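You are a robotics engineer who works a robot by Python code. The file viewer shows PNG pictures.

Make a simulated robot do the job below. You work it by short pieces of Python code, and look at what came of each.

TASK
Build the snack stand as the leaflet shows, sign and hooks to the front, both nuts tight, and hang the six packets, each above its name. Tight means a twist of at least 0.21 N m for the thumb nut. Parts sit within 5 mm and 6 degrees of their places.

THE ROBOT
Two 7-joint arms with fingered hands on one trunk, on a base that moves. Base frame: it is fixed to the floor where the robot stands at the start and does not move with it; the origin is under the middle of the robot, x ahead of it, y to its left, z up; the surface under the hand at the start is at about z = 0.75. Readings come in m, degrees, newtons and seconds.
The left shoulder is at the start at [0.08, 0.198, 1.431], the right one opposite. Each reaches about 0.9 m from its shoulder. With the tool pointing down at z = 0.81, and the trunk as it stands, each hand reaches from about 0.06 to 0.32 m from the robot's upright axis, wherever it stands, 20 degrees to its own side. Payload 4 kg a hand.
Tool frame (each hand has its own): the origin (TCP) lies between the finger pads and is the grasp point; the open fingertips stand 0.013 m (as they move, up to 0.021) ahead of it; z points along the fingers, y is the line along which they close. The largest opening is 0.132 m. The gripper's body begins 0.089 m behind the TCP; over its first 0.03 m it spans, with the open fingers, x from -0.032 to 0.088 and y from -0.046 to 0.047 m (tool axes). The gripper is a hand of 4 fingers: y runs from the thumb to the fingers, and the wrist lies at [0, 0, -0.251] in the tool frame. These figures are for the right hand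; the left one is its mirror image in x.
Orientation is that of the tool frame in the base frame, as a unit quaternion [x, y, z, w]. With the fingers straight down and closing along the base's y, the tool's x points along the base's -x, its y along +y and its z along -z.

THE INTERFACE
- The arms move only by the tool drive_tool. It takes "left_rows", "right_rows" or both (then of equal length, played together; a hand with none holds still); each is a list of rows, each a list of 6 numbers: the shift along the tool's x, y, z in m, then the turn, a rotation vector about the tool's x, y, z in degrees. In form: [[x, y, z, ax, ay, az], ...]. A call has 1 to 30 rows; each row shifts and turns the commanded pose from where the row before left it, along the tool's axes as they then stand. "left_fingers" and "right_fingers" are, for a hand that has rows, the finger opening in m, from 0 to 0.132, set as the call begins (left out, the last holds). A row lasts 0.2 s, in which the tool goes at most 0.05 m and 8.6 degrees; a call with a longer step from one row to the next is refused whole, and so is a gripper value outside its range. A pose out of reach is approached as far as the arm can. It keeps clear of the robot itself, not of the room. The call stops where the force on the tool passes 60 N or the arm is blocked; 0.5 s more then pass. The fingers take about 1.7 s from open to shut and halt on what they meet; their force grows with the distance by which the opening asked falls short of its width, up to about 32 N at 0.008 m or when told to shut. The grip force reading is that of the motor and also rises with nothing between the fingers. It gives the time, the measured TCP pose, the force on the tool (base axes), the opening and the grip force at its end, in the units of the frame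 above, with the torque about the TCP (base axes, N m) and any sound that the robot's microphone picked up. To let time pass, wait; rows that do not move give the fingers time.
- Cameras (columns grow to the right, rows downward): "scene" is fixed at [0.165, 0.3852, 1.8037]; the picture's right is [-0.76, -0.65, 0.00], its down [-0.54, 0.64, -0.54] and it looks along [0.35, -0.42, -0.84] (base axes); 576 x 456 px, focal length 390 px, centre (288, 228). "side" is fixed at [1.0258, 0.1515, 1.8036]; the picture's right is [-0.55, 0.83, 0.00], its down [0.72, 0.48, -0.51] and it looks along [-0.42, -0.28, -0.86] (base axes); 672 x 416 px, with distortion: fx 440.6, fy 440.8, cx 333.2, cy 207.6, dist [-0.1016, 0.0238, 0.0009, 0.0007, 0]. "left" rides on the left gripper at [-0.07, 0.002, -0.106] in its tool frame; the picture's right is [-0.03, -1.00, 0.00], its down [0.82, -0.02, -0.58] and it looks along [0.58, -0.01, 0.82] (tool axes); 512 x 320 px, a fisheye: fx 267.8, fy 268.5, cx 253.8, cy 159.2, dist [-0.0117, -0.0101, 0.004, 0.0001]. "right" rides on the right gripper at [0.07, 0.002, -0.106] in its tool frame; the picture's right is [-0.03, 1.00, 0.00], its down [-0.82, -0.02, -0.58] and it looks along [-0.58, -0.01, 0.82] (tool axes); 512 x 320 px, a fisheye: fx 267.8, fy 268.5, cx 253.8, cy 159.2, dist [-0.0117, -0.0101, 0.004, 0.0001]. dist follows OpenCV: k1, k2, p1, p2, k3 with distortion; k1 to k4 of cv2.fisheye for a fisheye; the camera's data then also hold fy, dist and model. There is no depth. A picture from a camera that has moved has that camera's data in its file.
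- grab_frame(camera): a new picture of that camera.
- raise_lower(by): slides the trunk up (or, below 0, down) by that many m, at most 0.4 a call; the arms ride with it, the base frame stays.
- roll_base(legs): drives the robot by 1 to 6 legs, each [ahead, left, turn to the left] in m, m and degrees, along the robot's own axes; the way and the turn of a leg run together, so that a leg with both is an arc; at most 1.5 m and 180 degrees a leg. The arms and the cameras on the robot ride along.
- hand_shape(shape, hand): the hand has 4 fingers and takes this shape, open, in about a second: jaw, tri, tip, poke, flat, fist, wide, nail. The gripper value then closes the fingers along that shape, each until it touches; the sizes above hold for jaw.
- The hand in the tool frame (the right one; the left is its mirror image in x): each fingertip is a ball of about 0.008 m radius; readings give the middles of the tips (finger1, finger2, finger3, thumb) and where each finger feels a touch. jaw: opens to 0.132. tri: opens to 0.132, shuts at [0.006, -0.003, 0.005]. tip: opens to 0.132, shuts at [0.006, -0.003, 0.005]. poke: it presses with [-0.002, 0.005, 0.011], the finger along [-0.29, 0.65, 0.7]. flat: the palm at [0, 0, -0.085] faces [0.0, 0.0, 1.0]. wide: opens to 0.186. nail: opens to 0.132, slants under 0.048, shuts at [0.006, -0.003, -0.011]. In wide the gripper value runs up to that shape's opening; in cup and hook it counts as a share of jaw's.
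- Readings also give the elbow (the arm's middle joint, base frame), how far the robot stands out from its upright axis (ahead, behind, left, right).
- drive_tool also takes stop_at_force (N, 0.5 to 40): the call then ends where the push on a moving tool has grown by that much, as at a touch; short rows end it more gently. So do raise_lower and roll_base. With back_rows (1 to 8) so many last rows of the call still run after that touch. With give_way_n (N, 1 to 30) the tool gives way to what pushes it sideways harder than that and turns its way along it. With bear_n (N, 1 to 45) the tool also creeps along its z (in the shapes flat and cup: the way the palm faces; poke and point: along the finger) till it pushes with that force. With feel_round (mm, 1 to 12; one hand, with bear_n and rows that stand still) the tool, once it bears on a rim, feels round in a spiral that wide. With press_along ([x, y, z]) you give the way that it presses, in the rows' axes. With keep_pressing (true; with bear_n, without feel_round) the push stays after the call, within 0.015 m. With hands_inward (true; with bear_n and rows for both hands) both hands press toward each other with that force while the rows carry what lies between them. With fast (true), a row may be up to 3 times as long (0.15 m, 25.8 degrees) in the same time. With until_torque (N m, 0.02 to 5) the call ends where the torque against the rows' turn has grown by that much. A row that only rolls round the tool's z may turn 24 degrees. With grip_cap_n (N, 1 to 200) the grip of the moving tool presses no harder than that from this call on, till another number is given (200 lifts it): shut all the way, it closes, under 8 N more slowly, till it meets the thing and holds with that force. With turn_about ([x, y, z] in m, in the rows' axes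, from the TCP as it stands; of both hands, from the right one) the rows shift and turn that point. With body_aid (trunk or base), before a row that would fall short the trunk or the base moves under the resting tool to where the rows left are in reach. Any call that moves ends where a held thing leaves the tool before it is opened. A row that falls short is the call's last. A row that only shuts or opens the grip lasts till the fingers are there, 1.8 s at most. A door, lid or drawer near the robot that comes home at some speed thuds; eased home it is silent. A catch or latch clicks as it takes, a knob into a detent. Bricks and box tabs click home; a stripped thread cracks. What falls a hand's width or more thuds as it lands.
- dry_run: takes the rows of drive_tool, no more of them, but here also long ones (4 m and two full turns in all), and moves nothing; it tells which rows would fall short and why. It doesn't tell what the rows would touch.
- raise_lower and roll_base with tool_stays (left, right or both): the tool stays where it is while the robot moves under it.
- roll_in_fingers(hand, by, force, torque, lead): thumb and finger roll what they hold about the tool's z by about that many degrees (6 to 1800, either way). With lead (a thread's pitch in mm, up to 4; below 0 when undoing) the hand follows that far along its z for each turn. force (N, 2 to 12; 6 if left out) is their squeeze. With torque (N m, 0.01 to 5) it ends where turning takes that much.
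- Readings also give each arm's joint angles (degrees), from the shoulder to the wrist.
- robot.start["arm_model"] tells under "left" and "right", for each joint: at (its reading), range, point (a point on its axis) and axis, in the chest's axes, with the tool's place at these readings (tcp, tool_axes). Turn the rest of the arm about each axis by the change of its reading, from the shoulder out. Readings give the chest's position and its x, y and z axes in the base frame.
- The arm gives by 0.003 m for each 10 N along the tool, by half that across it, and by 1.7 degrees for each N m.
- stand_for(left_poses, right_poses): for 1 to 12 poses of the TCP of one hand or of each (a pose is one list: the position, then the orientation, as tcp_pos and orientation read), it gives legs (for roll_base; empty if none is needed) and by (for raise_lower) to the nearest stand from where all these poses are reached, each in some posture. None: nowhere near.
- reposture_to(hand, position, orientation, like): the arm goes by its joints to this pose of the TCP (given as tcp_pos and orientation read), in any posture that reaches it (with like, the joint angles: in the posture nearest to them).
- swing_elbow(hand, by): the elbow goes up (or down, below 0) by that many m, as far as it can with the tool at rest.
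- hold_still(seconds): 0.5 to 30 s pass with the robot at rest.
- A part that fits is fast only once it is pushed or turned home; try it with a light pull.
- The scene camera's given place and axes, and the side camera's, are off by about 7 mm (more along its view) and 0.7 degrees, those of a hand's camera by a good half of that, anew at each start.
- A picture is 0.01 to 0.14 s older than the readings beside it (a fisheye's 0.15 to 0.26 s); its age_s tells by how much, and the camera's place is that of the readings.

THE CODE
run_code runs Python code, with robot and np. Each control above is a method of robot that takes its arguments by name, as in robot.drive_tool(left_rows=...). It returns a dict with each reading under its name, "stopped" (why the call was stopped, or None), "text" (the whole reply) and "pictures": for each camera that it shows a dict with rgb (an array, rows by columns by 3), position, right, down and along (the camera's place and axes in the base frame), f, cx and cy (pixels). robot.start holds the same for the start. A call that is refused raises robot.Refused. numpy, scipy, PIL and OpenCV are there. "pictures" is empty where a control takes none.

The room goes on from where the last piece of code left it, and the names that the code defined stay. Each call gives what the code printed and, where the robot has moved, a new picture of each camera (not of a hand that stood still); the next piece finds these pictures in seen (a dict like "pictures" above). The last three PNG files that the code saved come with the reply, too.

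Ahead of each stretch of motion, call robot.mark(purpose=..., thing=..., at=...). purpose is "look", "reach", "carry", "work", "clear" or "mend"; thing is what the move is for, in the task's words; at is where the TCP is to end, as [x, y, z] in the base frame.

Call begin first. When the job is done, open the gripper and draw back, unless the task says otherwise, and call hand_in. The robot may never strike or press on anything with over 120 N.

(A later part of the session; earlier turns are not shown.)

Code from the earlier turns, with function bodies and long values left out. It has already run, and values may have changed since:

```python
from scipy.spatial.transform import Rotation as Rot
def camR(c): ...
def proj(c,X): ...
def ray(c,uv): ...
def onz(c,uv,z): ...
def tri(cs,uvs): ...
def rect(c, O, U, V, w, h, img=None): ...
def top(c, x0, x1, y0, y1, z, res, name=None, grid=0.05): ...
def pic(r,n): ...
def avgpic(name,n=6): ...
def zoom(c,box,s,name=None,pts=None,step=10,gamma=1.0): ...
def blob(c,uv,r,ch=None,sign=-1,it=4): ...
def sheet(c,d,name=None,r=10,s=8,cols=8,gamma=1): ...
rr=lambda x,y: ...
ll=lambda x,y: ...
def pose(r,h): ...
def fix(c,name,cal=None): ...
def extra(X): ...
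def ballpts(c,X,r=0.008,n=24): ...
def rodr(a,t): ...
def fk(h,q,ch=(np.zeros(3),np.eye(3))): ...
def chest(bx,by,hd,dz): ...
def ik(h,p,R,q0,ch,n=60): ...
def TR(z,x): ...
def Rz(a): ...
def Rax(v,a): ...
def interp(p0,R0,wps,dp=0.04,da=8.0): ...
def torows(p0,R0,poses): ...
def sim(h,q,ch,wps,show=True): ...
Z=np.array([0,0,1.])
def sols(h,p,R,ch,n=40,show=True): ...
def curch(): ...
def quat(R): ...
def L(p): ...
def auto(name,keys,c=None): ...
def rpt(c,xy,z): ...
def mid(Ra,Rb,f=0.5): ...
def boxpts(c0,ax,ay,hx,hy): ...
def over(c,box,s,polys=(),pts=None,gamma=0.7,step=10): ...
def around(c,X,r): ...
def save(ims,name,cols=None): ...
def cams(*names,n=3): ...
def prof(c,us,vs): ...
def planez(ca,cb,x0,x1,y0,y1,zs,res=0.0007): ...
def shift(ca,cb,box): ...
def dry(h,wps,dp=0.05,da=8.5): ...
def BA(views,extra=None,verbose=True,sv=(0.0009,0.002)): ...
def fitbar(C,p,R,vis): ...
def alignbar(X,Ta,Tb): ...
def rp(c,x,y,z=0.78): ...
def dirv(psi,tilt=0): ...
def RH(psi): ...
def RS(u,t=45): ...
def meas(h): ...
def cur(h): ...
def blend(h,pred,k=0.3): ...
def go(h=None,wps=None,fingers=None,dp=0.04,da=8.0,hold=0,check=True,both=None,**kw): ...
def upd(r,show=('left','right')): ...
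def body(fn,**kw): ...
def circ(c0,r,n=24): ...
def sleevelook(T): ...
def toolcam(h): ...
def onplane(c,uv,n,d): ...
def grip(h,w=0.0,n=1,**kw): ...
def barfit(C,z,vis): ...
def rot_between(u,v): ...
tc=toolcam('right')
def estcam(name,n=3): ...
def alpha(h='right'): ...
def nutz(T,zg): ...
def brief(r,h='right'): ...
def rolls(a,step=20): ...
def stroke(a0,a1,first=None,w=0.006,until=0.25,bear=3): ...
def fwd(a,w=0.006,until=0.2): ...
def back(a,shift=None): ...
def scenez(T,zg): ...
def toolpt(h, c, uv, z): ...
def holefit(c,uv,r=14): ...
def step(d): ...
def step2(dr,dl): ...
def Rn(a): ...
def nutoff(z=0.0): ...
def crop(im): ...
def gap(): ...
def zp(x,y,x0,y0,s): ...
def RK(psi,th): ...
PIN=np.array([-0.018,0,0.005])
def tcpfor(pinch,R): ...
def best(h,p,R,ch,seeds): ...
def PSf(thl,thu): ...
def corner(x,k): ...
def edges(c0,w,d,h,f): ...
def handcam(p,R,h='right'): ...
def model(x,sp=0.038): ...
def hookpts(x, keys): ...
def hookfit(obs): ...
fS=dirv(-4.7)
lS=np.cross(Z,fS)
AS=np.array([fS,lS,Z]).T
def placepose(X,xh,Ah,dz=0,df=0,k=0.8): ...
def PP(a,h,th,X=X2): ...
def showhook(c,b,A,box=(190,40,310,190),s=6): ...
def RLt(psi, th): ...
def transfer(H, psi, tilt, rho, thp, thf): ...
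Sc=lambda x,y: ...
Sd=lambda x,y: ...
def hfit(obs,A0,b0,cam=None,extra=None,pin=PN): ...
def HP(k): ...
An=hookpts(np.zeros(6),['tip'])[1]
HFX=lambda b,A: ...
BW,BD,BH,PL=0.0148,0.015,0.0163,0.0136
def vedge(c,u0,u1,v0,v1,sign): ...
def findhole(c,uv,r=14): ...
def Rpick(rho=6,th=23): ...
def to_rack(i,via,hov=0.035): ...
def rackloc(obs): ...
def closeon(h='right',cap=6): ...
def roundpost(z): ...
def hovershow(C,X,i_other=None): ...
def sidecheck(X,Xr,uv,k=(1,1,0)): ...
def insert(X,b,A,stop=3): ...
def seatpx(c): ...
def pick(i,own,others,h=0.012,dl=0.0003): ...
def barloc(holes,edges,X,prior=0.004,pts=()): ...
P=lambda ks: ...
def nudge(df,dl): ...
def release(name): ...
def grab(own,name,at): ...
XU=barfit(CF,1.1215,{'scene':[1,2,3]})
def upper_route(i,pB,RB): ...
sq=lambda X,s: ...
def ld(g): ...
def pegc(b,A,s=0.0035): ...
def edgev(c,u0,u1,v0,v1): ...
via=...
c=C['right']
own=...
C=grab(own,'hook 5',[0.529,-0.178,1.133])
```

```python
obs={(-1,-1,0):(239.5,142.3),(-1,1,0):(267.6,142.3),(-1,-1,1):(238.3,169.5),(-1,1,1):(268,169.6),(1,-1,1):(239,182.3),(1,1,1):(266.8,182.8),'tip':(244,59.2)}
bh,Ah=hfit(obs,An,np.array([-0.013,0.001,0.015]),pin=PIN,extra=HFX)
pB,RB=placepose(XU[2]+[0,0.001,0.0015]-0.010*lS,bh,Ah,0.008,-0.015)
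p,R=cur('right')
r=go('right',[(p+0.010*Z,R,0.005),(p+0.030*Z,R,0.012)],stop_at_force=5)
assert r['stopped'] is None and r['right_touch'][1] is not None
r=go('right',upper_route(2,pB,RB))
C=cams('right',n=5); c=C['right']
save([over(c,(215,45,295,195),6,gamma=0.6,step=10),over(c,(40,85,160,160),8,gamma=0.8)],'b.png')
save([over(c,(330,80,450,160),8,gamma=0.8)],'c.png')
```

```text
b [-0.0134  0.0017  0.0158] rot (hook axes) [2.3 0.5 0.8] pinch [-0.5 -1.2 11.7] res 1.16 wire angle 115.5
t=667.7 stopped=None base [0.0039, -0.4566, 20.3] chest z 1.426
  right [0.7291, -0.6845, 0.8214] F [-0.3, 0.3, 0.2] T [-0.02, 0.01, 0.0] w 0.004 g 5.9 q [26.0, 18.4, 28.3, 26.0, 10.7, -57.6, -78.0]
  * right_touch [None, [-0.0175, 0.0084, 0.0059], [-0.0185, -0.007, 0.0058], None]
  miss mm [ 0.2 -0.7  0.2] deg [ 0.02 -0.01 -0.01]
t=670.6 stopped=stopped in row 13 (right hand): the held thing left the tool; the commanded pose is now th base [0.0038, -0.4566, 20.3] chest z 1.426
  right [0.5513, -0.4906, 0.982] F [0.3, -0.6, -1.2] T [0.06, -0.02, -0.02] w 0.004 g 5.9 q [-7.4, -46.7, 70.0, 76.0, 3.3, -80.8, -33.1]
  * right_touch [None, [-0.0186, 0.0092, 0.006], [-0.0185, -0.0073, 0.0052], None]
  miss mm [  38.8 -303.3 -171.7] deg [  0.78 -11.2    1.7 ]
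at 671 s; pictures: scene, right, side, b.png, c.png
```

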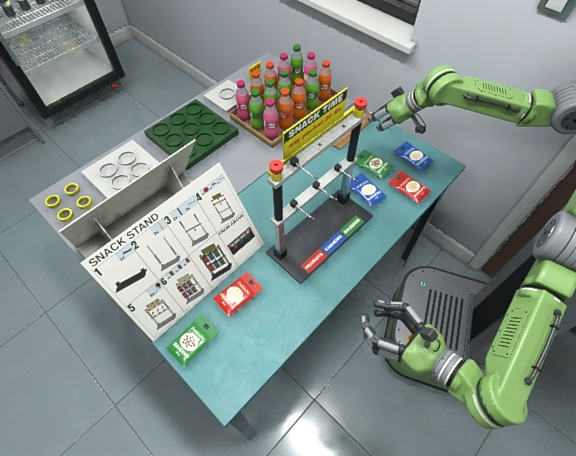

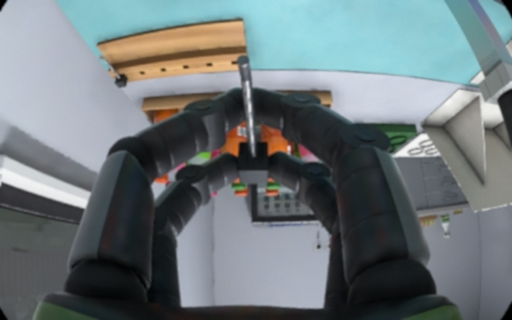

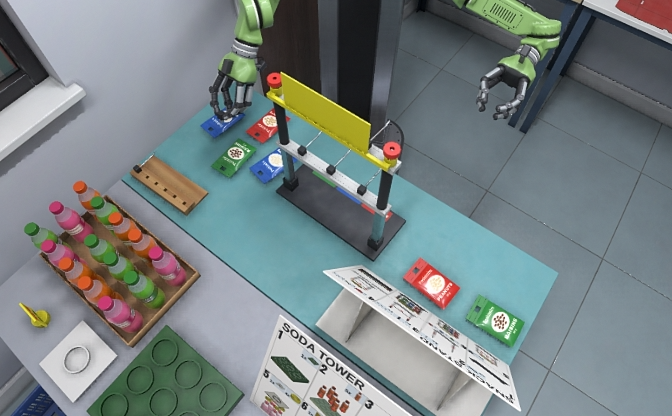

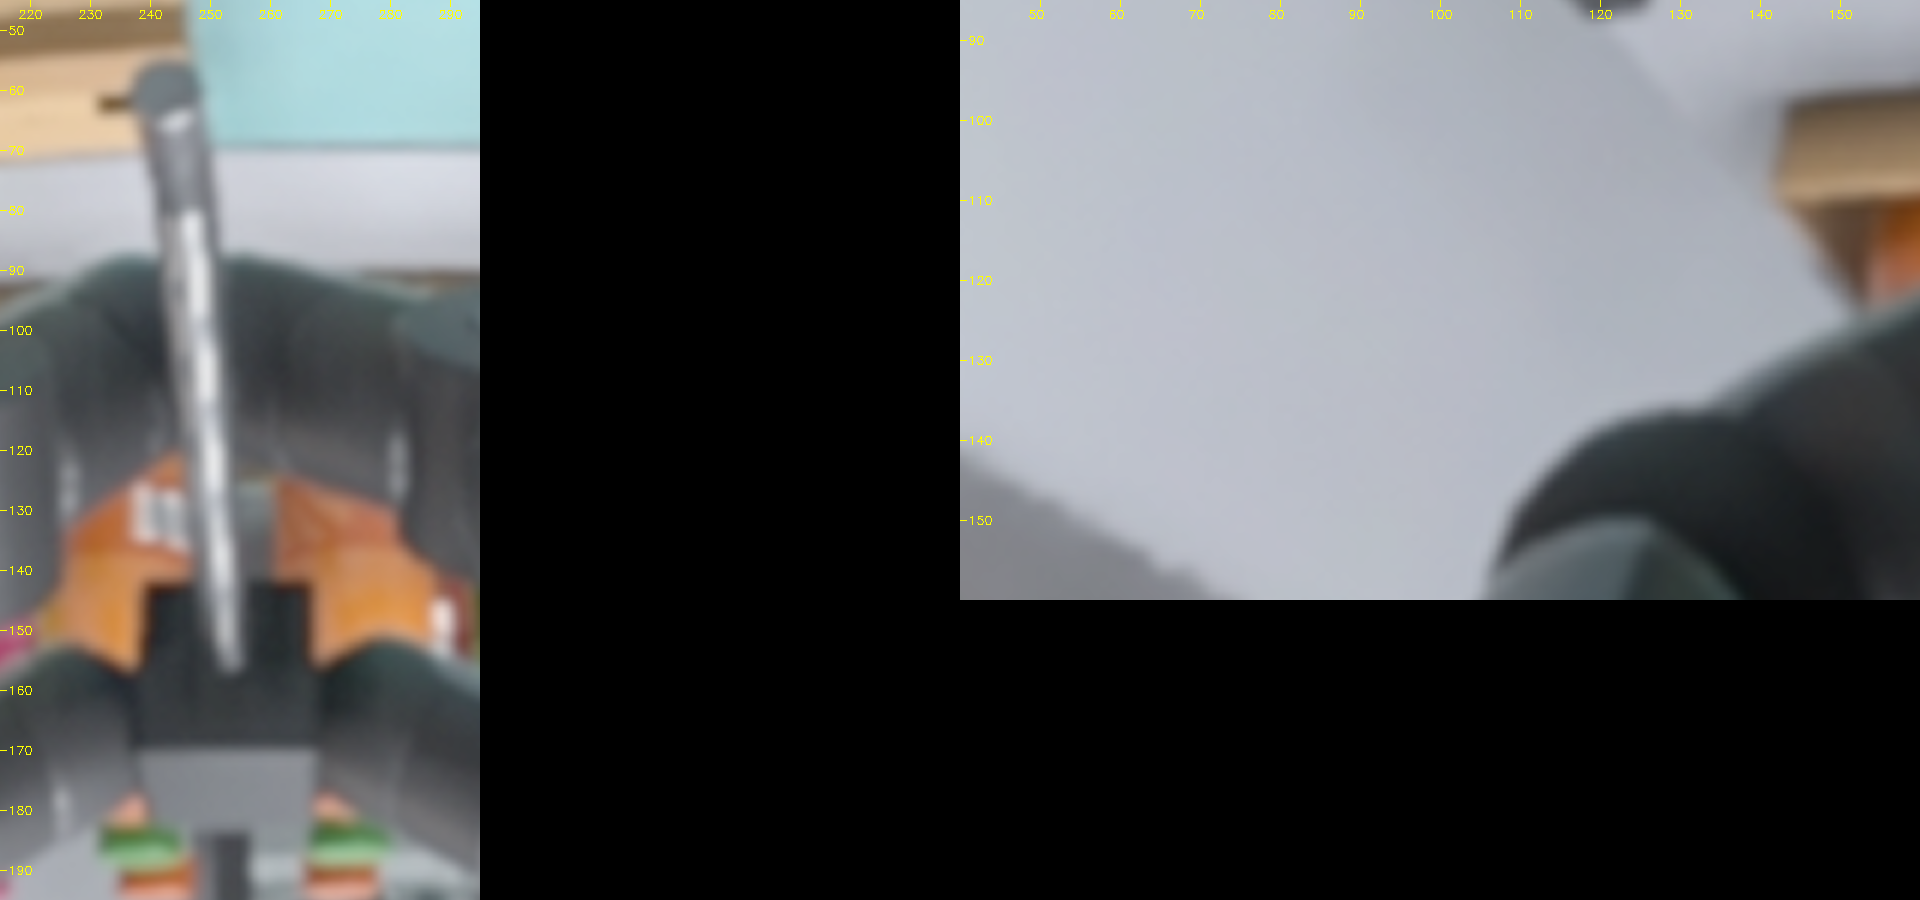

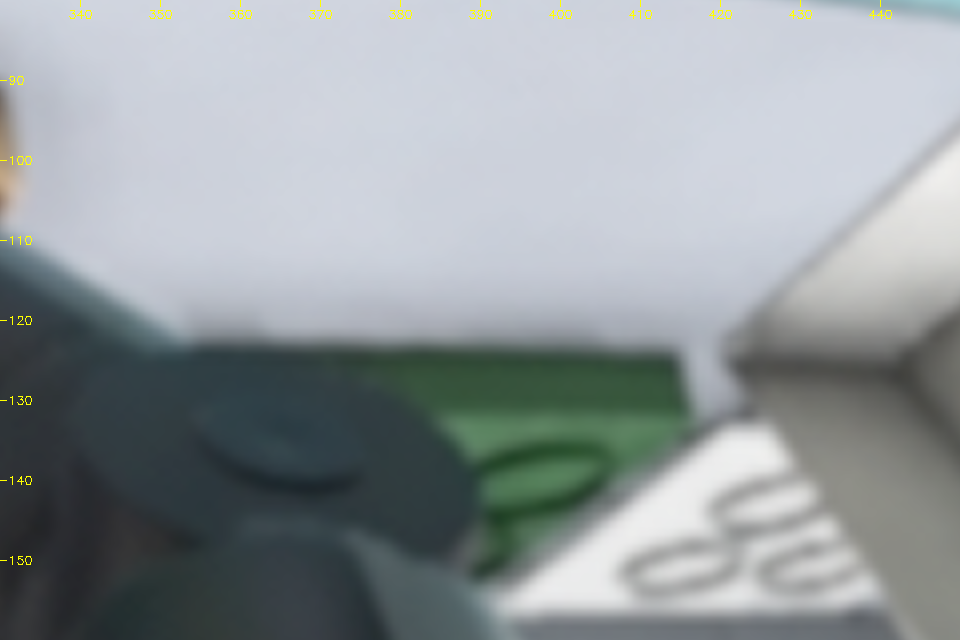

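```python
obs={(-1,-1,0):(238.8,142.2),(-1,1,0):(267.0,142.1),(-1,-1,1):(237.6,169.8),(-1,1,1):(267.8,169.8),(1,-1,1):(239,182.6),(1,1,1):(266.8,183.2),'tip':(242.7,61.0)}
bh,Ah=hfit(obs,An,bh,pin=PIN,extra=HFX)
print('peg',np.round(proj(tc,pegc(bh,Ah,0.0037)),1).tolist())
pB,RB=placepose(XU[2]+[0,0.001,0.0015]-0.010*lS,bh,Ah,0.008,-0.015)
def goheld(h,wps,**kw):
    while True:
        p0=cur(h)[0]; r=go(h,wps,**kw)
        if r['stopped'] and 'left the tool' in r['stopped'] and sum(t is not None for t in (r.get(h+'_touch') or []))>=2:
            p=cur(h)[0]; P=[p0]+[np.array(w[0]) for w in wps]
            def dseg(a,b): 
                t=np.clip((p-a)@(b-a)/max((b-a)@(b-a),1e-12),0,1); return np.linalg.norm(a+t*(b-a)-p)
            k=int(np.argmin([dseg(P[i],P[i+1]) for i in range(len(wps))])); wps=wps[k:]; print('resume',k); continue
        return r
r=goheld('right',upper_route(2,pB,RB)[1:])
C=cams('right',n=5); c=C['right']
save([over(c,(215,45,295,195),6,gamma=0.6,step=10),over(c,(50,85,160,160),8,gamma=0.8)],'b.png')
save([over(c,(330,80,450,160),8,gamma=0.8)],'c.png')
```

```text
b [-0.0128  0.0014  0.015 ] rot (hook axes) [1.9 1.5 0.9] pinch [ 0.2 -1.1 11.3] res 0.88 wire angle 116.4
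peg [[247.1, 125.3], [260.3, 125.2], [260.5, 132.5], [247.9, 132.6]]
t=674.7 stopped=None base [0.0039, -0.4566, 20.3] chest z 1.4237
  right [0.5147, -0.1872, 1.1537] F [-0.5, 0.2, -0.1] T [0.01, -0.03, 0.01] w 0.004 g 6.0 q [-39.7, 15.3, 72.8, 25.5, 20.6, -127.6, 13.1]
  * right_touch [None, [-0.0183, 0.0086, 0.0056], [-0.0176, -0.0064, 0.0051], None]
  miss mm [ 1.4 -0.1  0.7] deg [ 0.12  0.05 -0.09]
at 675 s; pictures: scene, right, side, b.png, c.png
```

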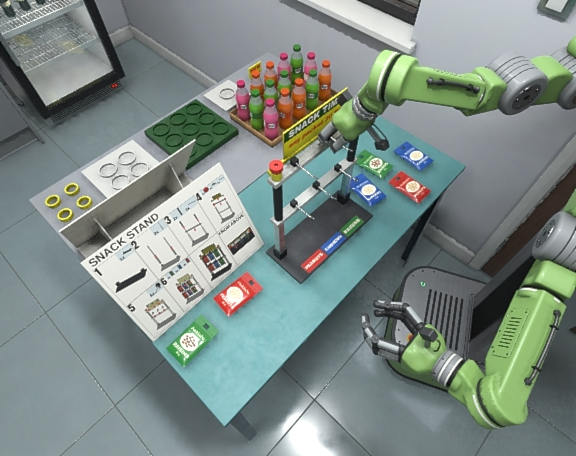

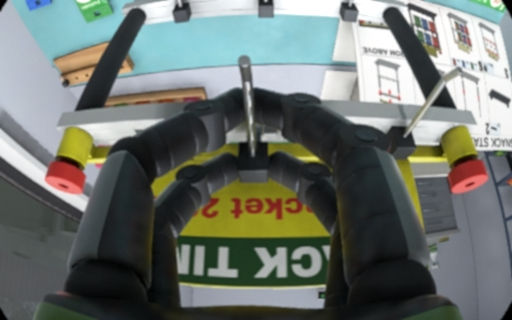

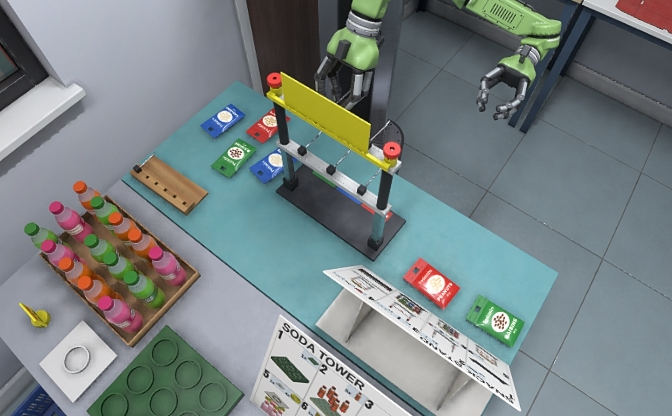

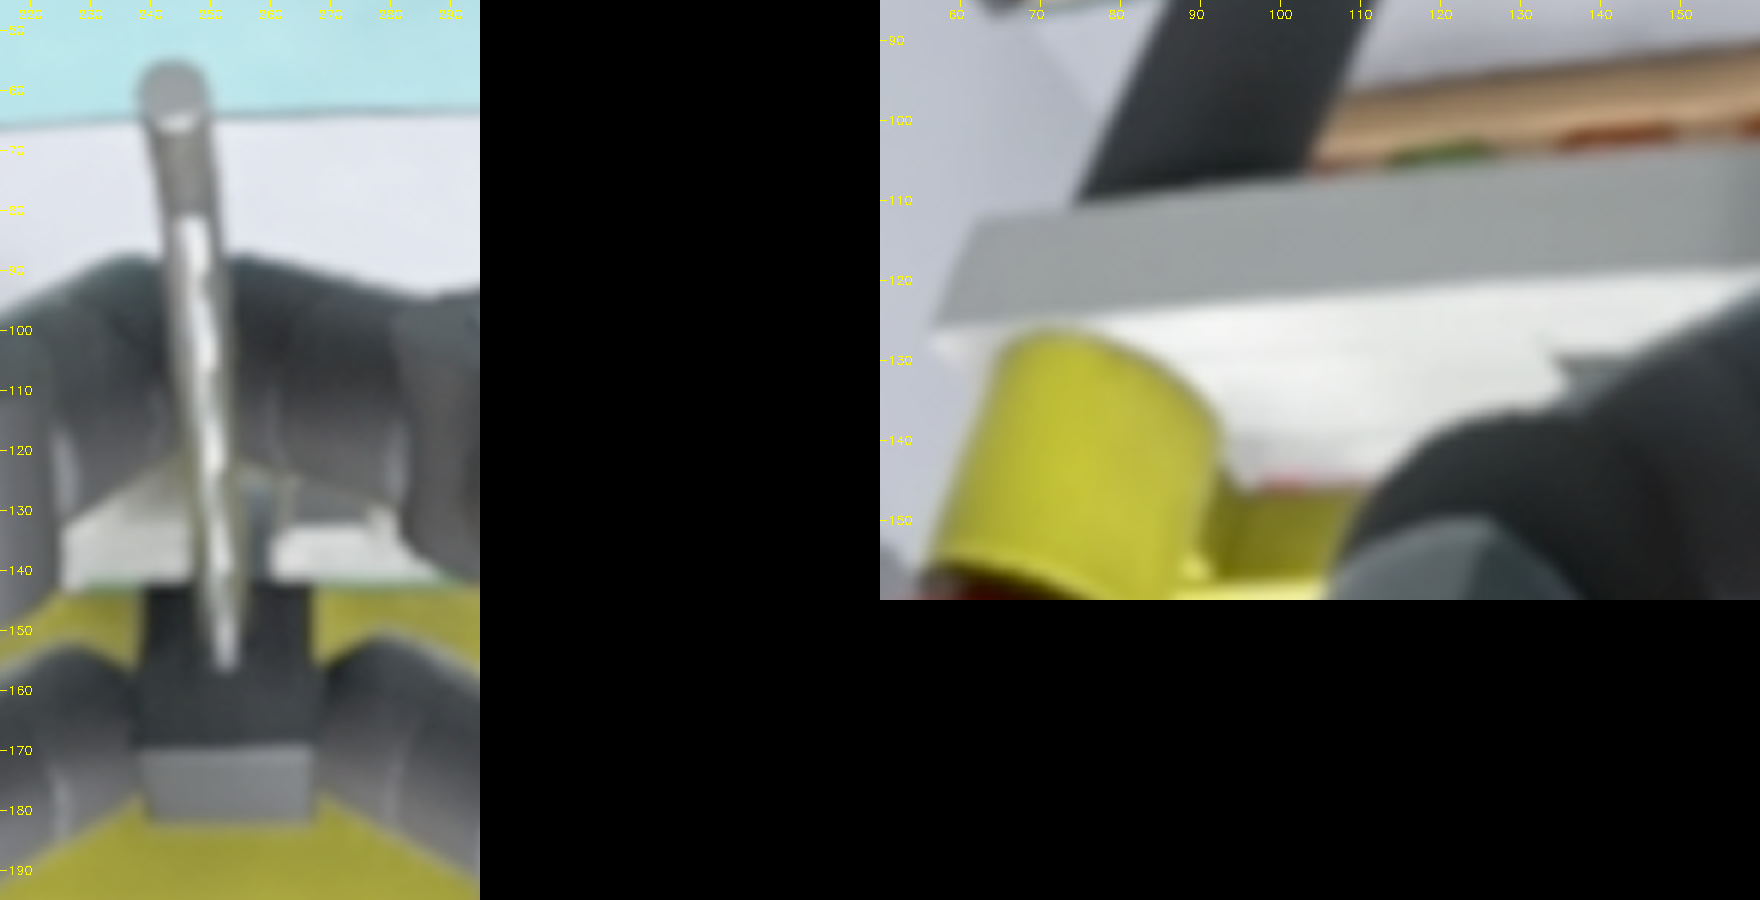

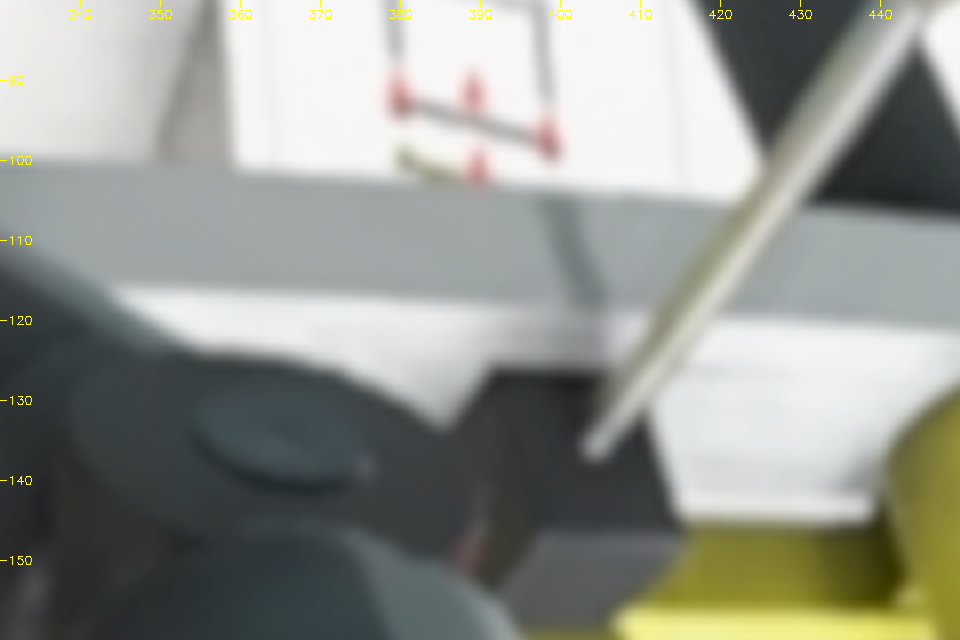

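```python
Xr_=barloc({2:(270.1,129.0),3:(140.6,132.6)},[('ft',(70,125)),('ft',(140,119.2)),('ft',(360,116.3)),('ft',(440,120.5)),('fb',(70,111.5)),('fb',(140,104)),('fb',(360,101.2)),('fb',(440,106.3)),('bt',(105,145)),('bt',(235,141.5)),('bt',(275,141.2)),('bt',(430,145))],XU,pts=[(1,(-1,-1,0),(391,126)),(1,(-1,1,0),(410.5,126.5))])
print(Xr_[2])
robot.mark(purpose='work',thing='hook 5',at=[0.529,-0.178,1.133])
pC,RC=placepose(Xr_[2],bh,Ah,0.0035,0)
r=goheld('right',[(pC+0.002*Z-0.003*fS,RC,0.008),(pC,RC,0.003)],hold=1)
C=cams('right',n=6); c=C['right']
def holeview(X):
    hc=handcam(*cur('right')); hc['rgb']=C['right']['rgb']
    save([over(hc,(228,110,280,160),17,gamma=0.55,step=5),over(hc,(228,110,280,160),17,polys=[sq(X,0.004)],gamma=0.55,step=5)],'b.png')
    print('hole px',np.round(proj(hc,sq(X,0.004)),1).tolist()); print('peg px',np.round(proj(tc,pegc(bh,Ah,0.0037)),1).tolist())
holeview(Xr_[2])
```

```text
shift mm [-2.8  0.8  1.4] sd [0.3 0.3 0.3] rot [-0.03  0.34 -0.04] res [ 0.  -1.  -1.1 -2.4  1.9 -0.5  0.5 -0.2  0.1  0.7  0.8  1.1  2.3  2.8  1.5  3.3 -1.4 -0.3 -0.3 -4.7]
[ 0.5445204  -0.17890615  1.12366815]
t=676.7 stopped=None base [0.0039, -0.4566, 20.3] chest z 1.4269
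  right [0.5255, -0.1796, 1.1489] F [0.6, 1.0, -0.3] T [0.0, 0.0, 0.0] w 0.004 g 6.1 q [-39.0, 18.3, 68.7, 24.7, 18.9, -124.4, 11.2]
  * right_touch [None, [-0.0187, 0.0083, 0.0061], [-0.0182, -0.0069, 0.0055], None]
  miss mm [-0.9 -1.1  0.3] deg [ 0.23 -0.06 -0.06]
hole px [[247.4, 120.1], [261.4, 120.0], [261.5, 128.0], [248.1, 128.1]]
peg px [[247.1, 125.3], [260.3, 125.2], [260.5, 132.5], [247.9, 132.6]]
at 677 s; pictures: scene, right, side, b.png
```

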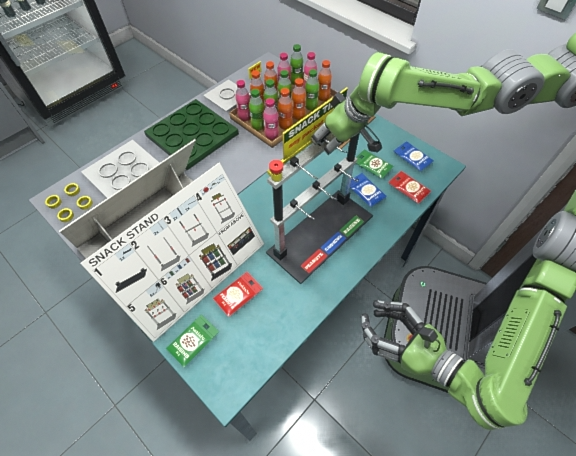

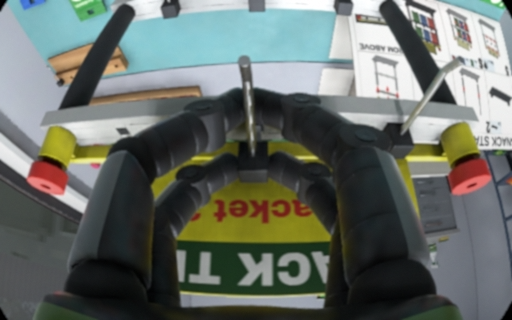

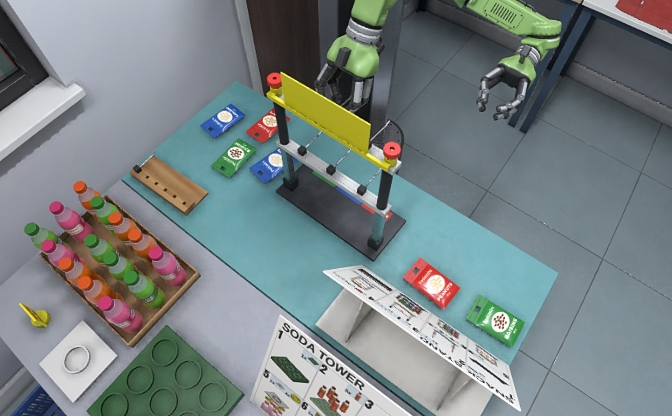

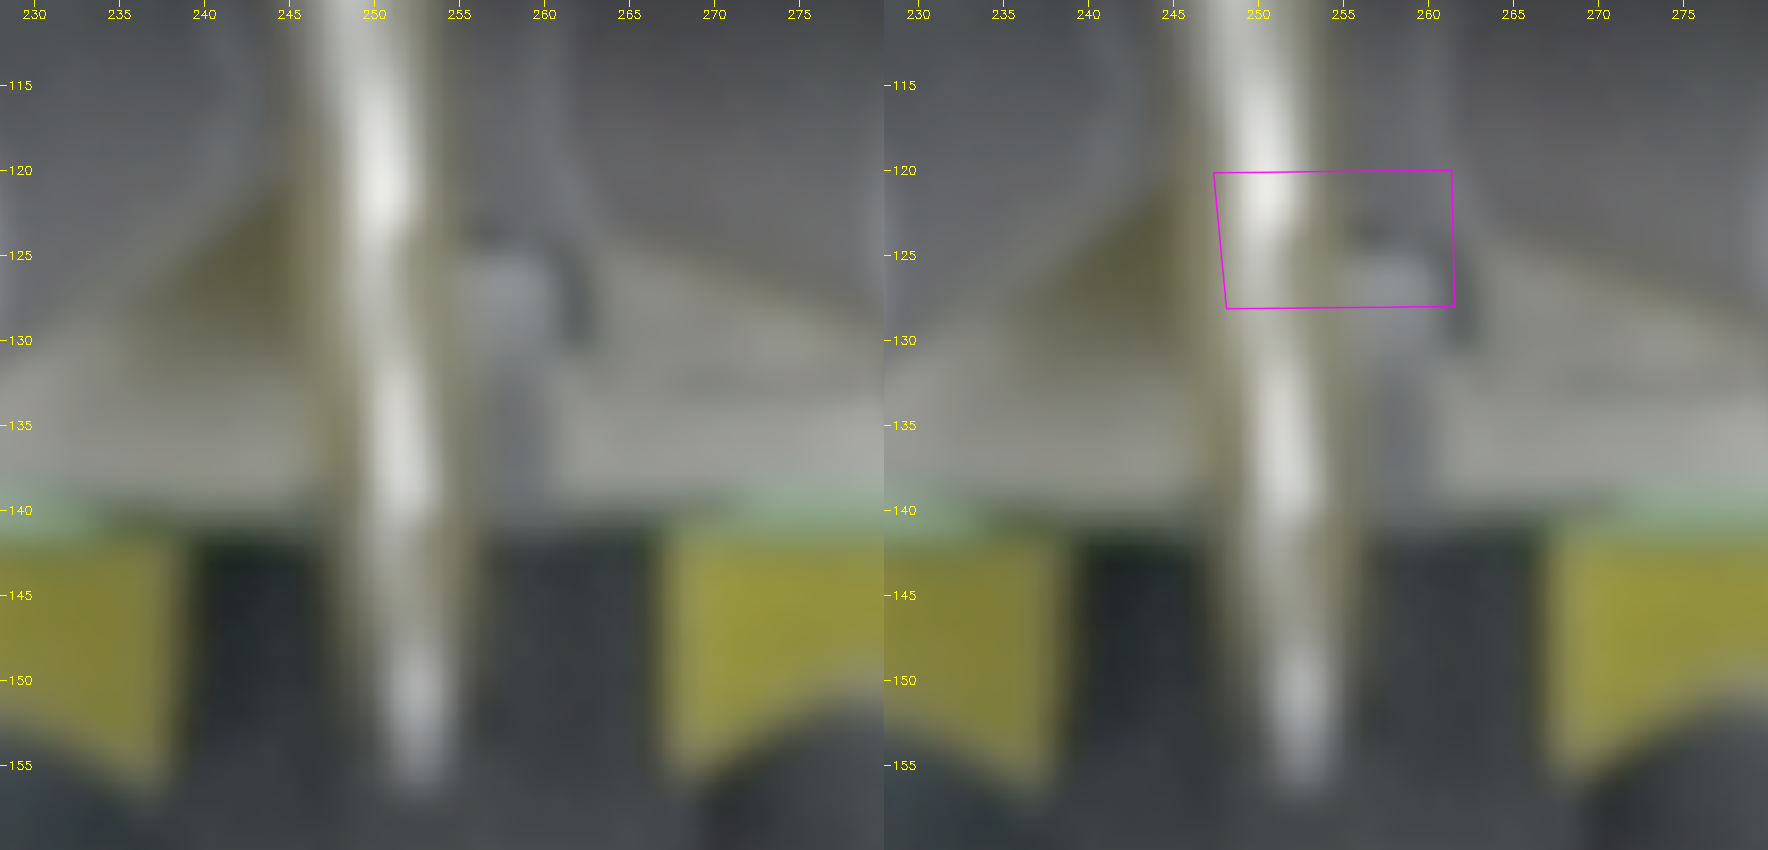

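```python
c=C['right']
save([over(c,(105,115,145,150),20,gamma=0.9,step=5),over(c,(380,110,430,155),16,gamma=0.7,step=5)],'b.png')
```

```text
at 677 s; pictures: b.png
```

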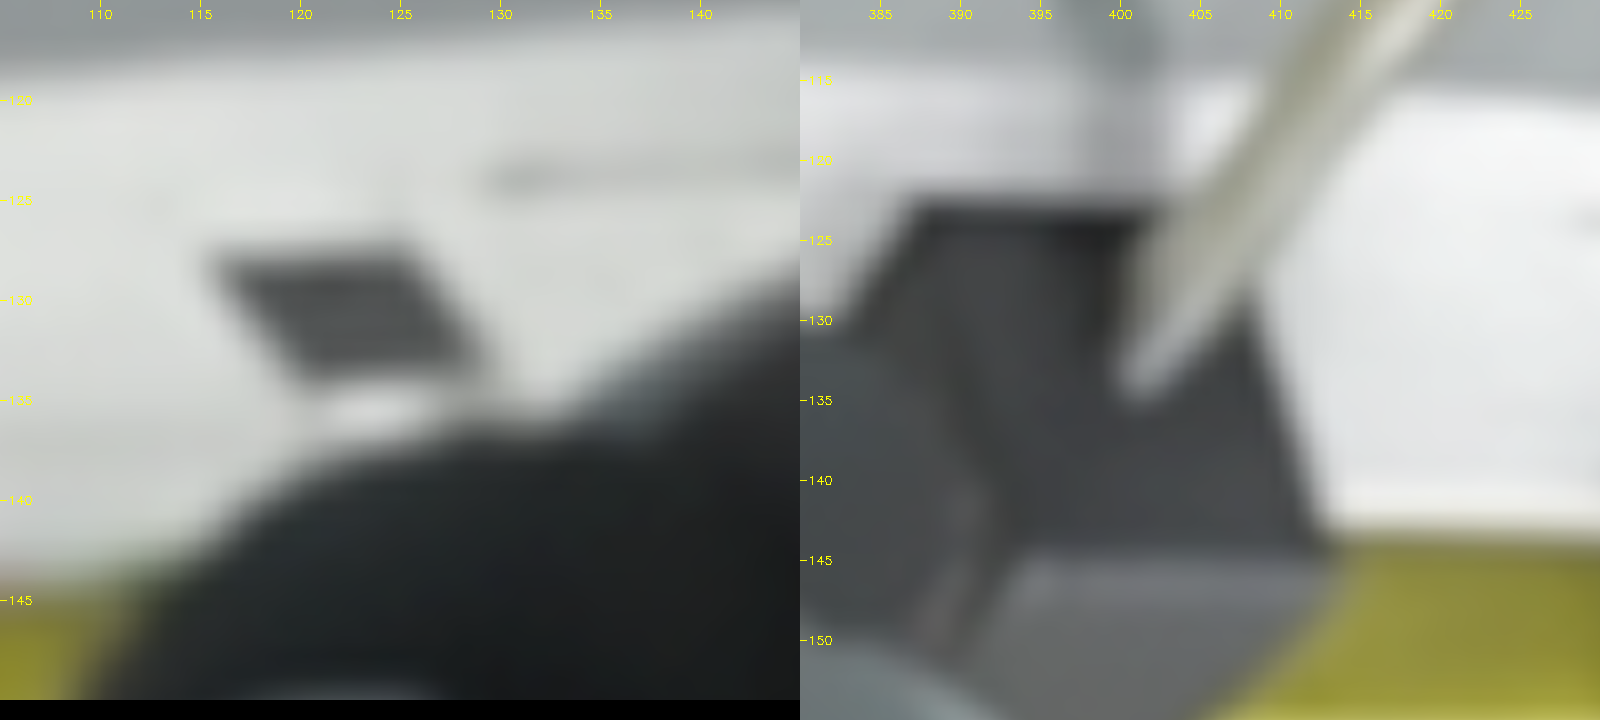

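```python
def offs(pts,pegpts):
    p,R=cur('right'); hc=handcam(p,R); pb=p+R@(bh-PL*Ah[:,2]); print('peg bottom',np.round(pb,4),'tilt',np.round(np.degrees(Rot.from_matrix(AS.T@R@Ah).as_rotvec()),1))
    for dz in (1.5,2.5,3.5,4.5):
        Q=(onz(hc,np.array(pts),pb[2]-dz/1000)-pb)@AS*1000; print(dz,np.round(Q[:,:2],1).tolist())
    print('peg',np.round((onz(hc,np.array(pegpts),pb[2])-pb)@AS*1000,1).tolist())
offs([(115,127.7),(125.7,127.1),(119.8,134.5),(130,133.7),(263,131.0),(275,138.8),(386.8,122.3)],[(260.7,124.7)])
```

```text
peg bottom [ 0.5442 -0.1792  1.1273] tilt [0.5 0.3 0.2]
1.5 [[-4.1, -88.7], [-4.0, -80.4], [3.9, -89.0], [3.5, -80.7], [4.4, 5.2], [13.0, 12.5], [-6.2, 80.0]]
2.5 [[-2.7, -89.7], [-2.7, -81.4], [5.3, -90.0], [5.0, -81.7], [5.8, 5.2], [14.6, 12.6], [-4.9, 80.8]]
3.5 [[-1.3, -90.8], [-1.3, -82.3], [6.8, -91.1], [6.4, -82.6], [7.3, 5.2], [16.1, 12.7], [-3.5, 81.6]]
4.5 [[0.0, -91.8], [0.1, -83.3], [8.3, -92.1], [7.9, -83.6], [8.8, 5.2], [17.7, 12.8], [-2.2, 82.5]]
peg [[-4.1, 3.9, 0.0]]
at 677 s; pictures: none, as the robot has not moved
```

```python
def drop(df,dl,h=0.003):
    global C
    p,R=cur('right'); d=df*fS+dl*lS; z0=meas('right')[0][2]
    r=goheld('right',[(p+d-(h-0.0022)*Z,R,0.002),(p+d-(h+0.003)*Z,R,0.0012),(p+d-(h+0.0138)*Z,R,0.0025)],stop_at_force=2)
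    print('sank',(z0-r['right_tcp_pos'][2])*1000)
    C=cams('right',n=6); c=C['right']
    save([over(c,(228,110,280,195),11,gamma=0.55,step=5),over(c,(228,45,268,95),14,gamma=0.8,step=5)],'b.png'); return r
r=drop(0.0023,0.0012)
```

```text
t=679.9 stopped=stopped in row 12 (right hand): the force on the tool changed by as much as was asked; the base [0.0039, -0.4566, 20.3] chest z 1.4269
  right [0.529, -0.1791, 1.1338] F [0.1, 0.7, 0.3] T [0.02, -0.01, 0.01] w 0.004 g 6.1 q [-38.8, 17.8, 67.1, 25.2, 17.5, -121.9, 10.2]
  * right_touch [None, [-0.0178, 0.0092, 0.0056], [-0.0174, -0.0073, 0.0055], None]
  miss mm [ 0.5 -1.3  1.9] deg [ 0.16 -0.04 -0.04]
sank 15.100000000000113
at 680 s; pictures: scene, right, side, b.png
```

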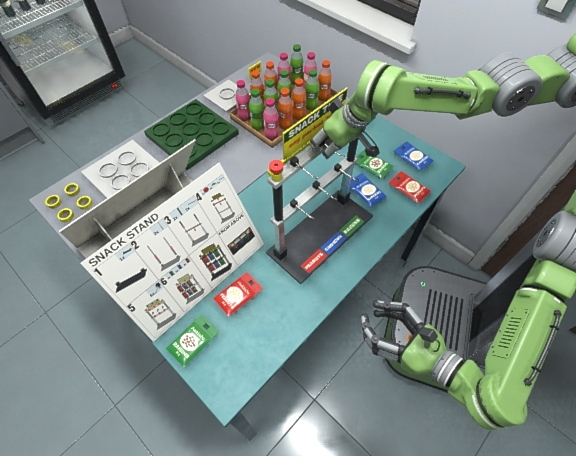

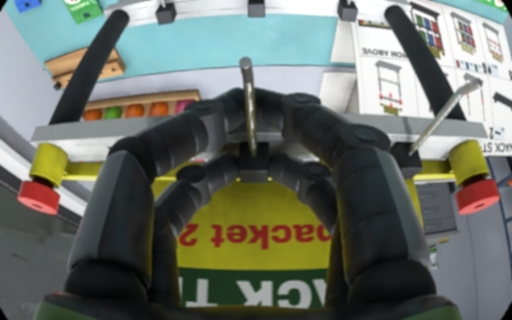

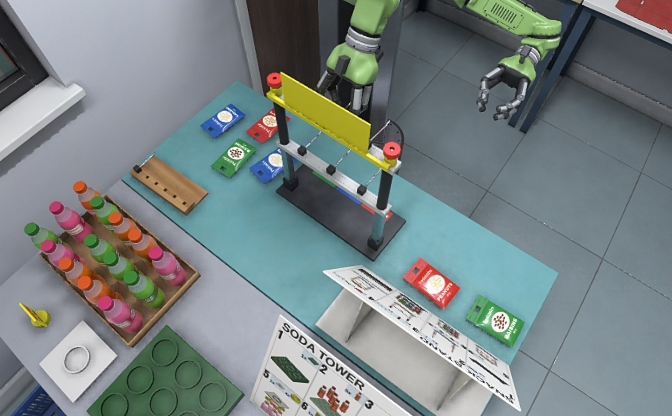

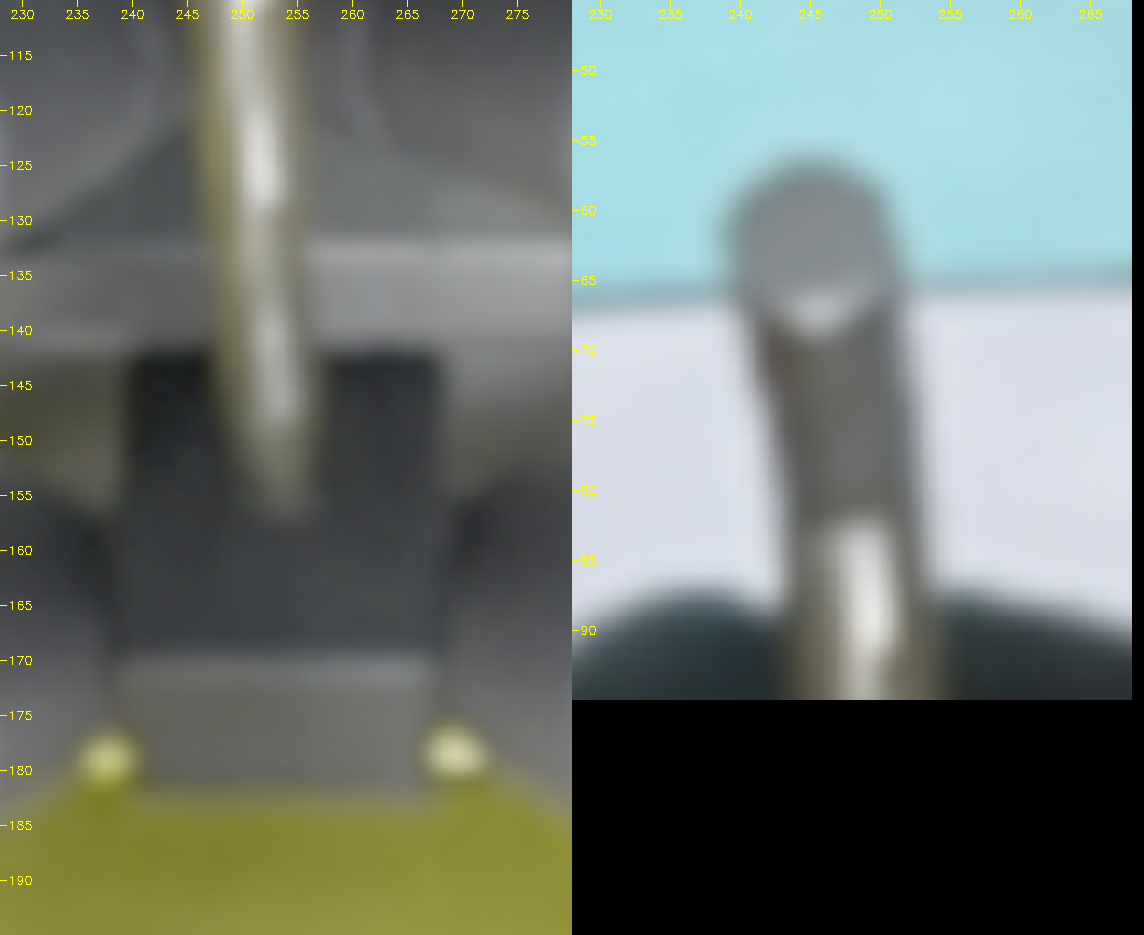

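```python
C=release('hook 5'); c5=C['right']
via=[(np.array([0.478,-0.26,1.165]),RK(-4.7,38)),(np.array([0.468,-0.34,1.14]),RK(-4.7,44)),(np.array([0.495,-0.45,1.05]),RK(-4.7,42))]
r=to_rack(5,via)
C=cams('right',n=5); c=C['right']
save([over(c,(200,15,300,165),7,gamma=0.6,step=10),over(c5,(200,15,300,165),7,gamma=0.6,step=10)],'b.png')
```

```text
t=681.8 stopped=None base [0.0039, -0.4566, 20.3] chest z 1.4269
  right [0.5069, -0.177, 1.1789] F [-0.2, 0.1, -0.2] T [-0.01, -0.01, 0.0] w 0.0201 g 0.0 q [-41.1, 18.6, 73.3, 22.8, 21.6, -130.0, 15.2]
  miss mm [-0.2 -1.1  0.3] deg [ 0.08 -0.13 -0.02]
t=685.1 stopped=stopped in row 13 (right hand): the arm was blocked (arm near the robot's body); the comma base [0.0039, -0.4566, 20.3] chest z 1.4265
  right [0.543, -0.5313, 0.9876] F [0.2, -0.2, 0.0] T [0.02, -0.02, -0.01] w 0.0182 g 0.0 q [0.8, -51.9, 72.5, 79.5, 9.5, -81.0, -42.7]
  * stops so far 1
  miss mm [-174.1  189.5  171.5] deg [ -0.52 -11.32  -2.13]
at 685 s; pictures: scene, right, side, b.png
```

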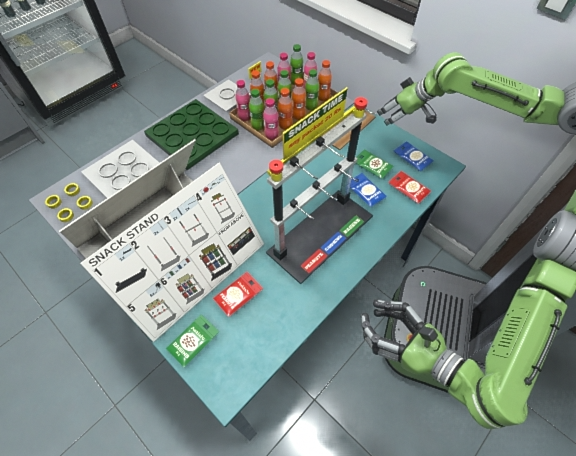

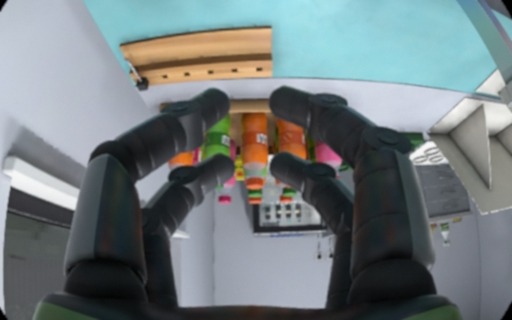

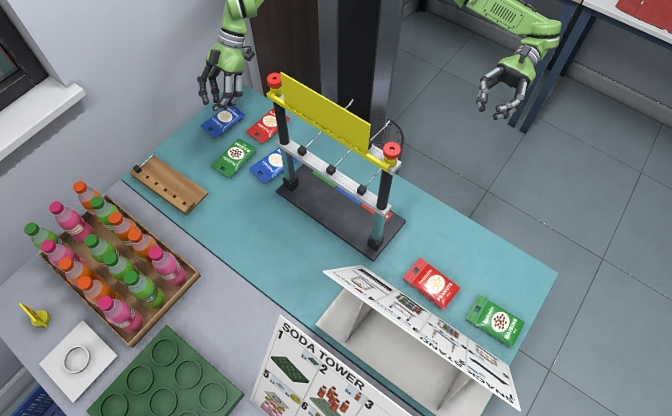

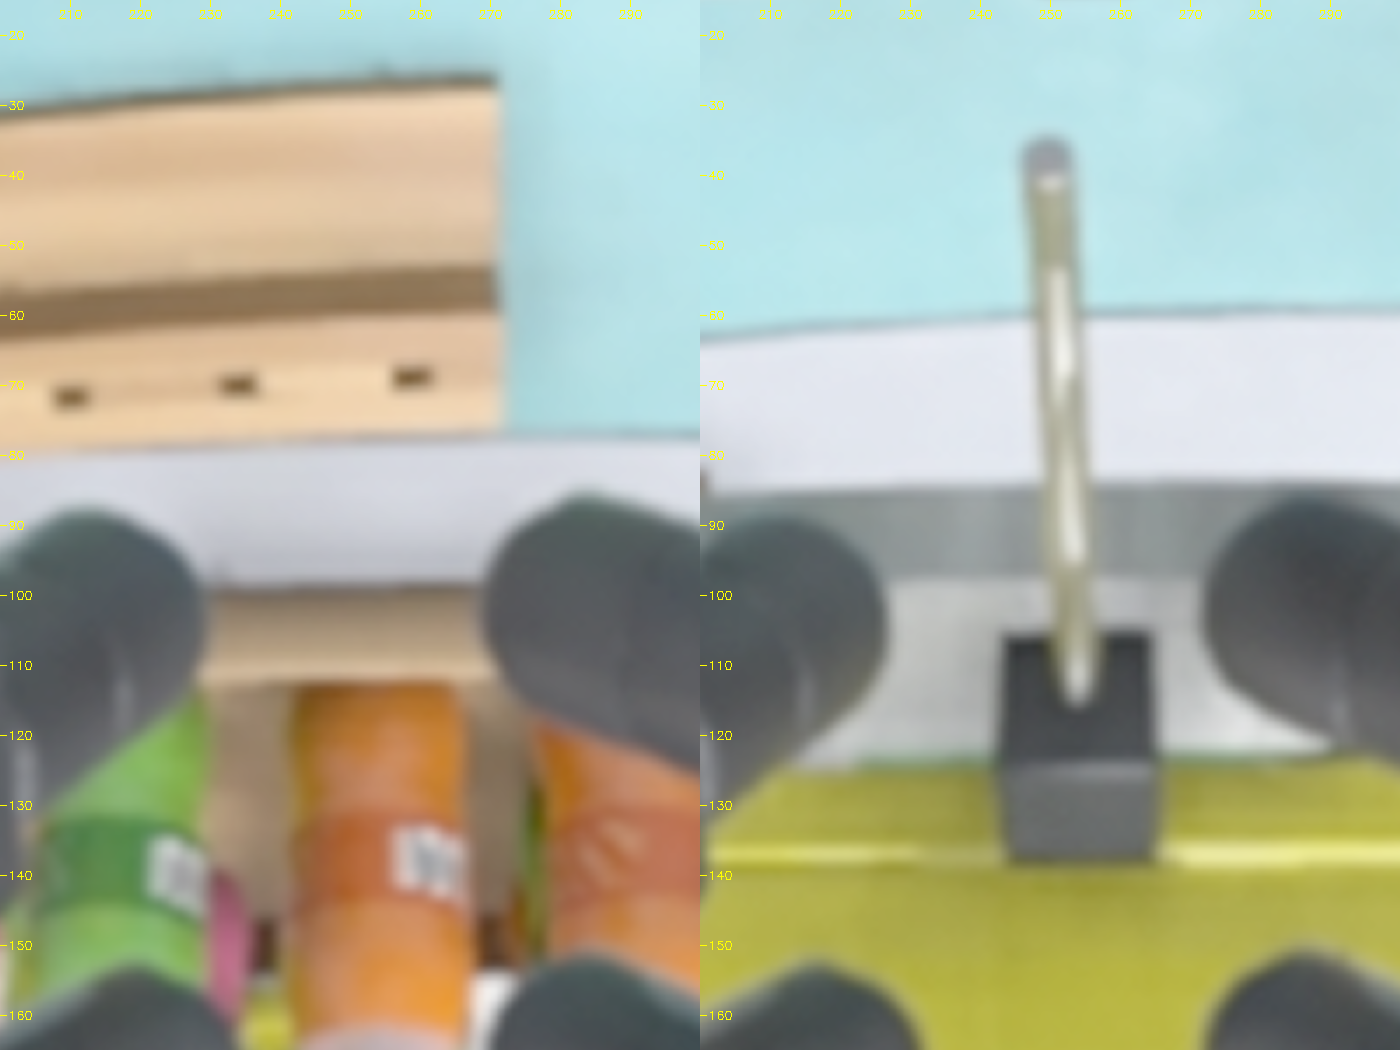

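```python
print(r['text'])
C=cams('scene','side',n=2)
save([zoom(C['scene'],(400,0,576,260),4),zoom(C['side'],(150,0,420,200),4)],'b.png')
```

```text
clock: 685.1
left_tcp_pos: [0.2174, 0.0607, 1.0297]
left_orientation: [0.032, 0.793, -0.026, 0.607]
left_ft_force: [0.9, 0.8, -0.1]
left_ft_torque: [0.01, 0.01, -0.01]
left_grip_width: 0.0219
left_gripper_force: 0.1
left_shape: jaw
left_fingertips: [[-0.018, 0.0191, 0.0047], [0.0176, 0.0191, 0.0052], [0.0181, -0.0188, 0.0052], [-0.0193, -0.0184, 0.0061]]
left_joint angles: [76.0, -39.9, 84.8, 31.3, 113.2, -119.5, 24.4]
left_elbow: [0.0074, -0.2079, 1.2056]
right_tcp_pos: [0.543, -0.5313, 0.9876]
right_orientation: [0.026, 0.955, -0.009, 0.295]
right_ft_force: [0.2, -0.2, 0.0]
right_ft_torque: [0.02, -0.02, -0.01]
right_grip_width: 0.0182
right_gripper_force: 0.0
right_shape: tip
right_fingertips: [[0.0184, 0.0167, 0.0045], [-0.0181, 0.017, 0.005], [-0.0176, -0.0165, 0.0056], [0.0183, -0.0172, 0.0049]]
right_joint angles: [0.8, -51.9, 72.5, 79.5, 9.5, -81.0, -42.7]
right_elbow: [0.1145, -0.6274, 1.1762]
right joints allow a turn about the tool's z of: [210.0, -130.0]
trunk travel left (down, up): [-0.836, 0.004]
robot x, y, heading: [0.0039, -0.4566, 20.3]
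stands out: [0.514, 0.275, 0.574, 0.311]
chest position: [0.0064, -0.4555, 1.4265]
chest axes: [[0.9372, 0.3487, 0.0], [-0.3487, 0.9372, -0.0008], [-0.0003, 0.0007, 1.0]]
stops so far: 1
stopped in row 13 (right hand): the arm was blocked (arm near the robot's body); the commanded pose is now the measured one
at 685 s; pictures: none, as the robot has not moved
```

```python
r=to_rack(5,[(np.array([0.575,-0.575,0.955]),mid(cur('right')[1],Rpick(0),0.5),0.02)])
C=cams('right',n=5); c=C['right']
save([over(c,(200,15,300,165),7,gamma=0.6,step=10)],'b.png')
```

```text
t=686.5 stopped=stopped in row 3 (right hand): the arm was blocked (arm near the robot's body); the comman base [0.0039, -0.4566, 20.3] chest z 1.4234
  right [0.5541, -0.5436, 0.978] F [-0.4, -0.6, -0.1] T [0.04, 0.01, 0.01] w 0.0182 g 0.0 q [4.9, -49.2, 71.9, 77.1, 12.9, -81.5, -47.6]
  * stops so far 2
  miss mm [-163.   177.2  161.9] deg [-0.5  -9.51 -1.55]
at 686 s; pictures: scene, right, side, b.png
```

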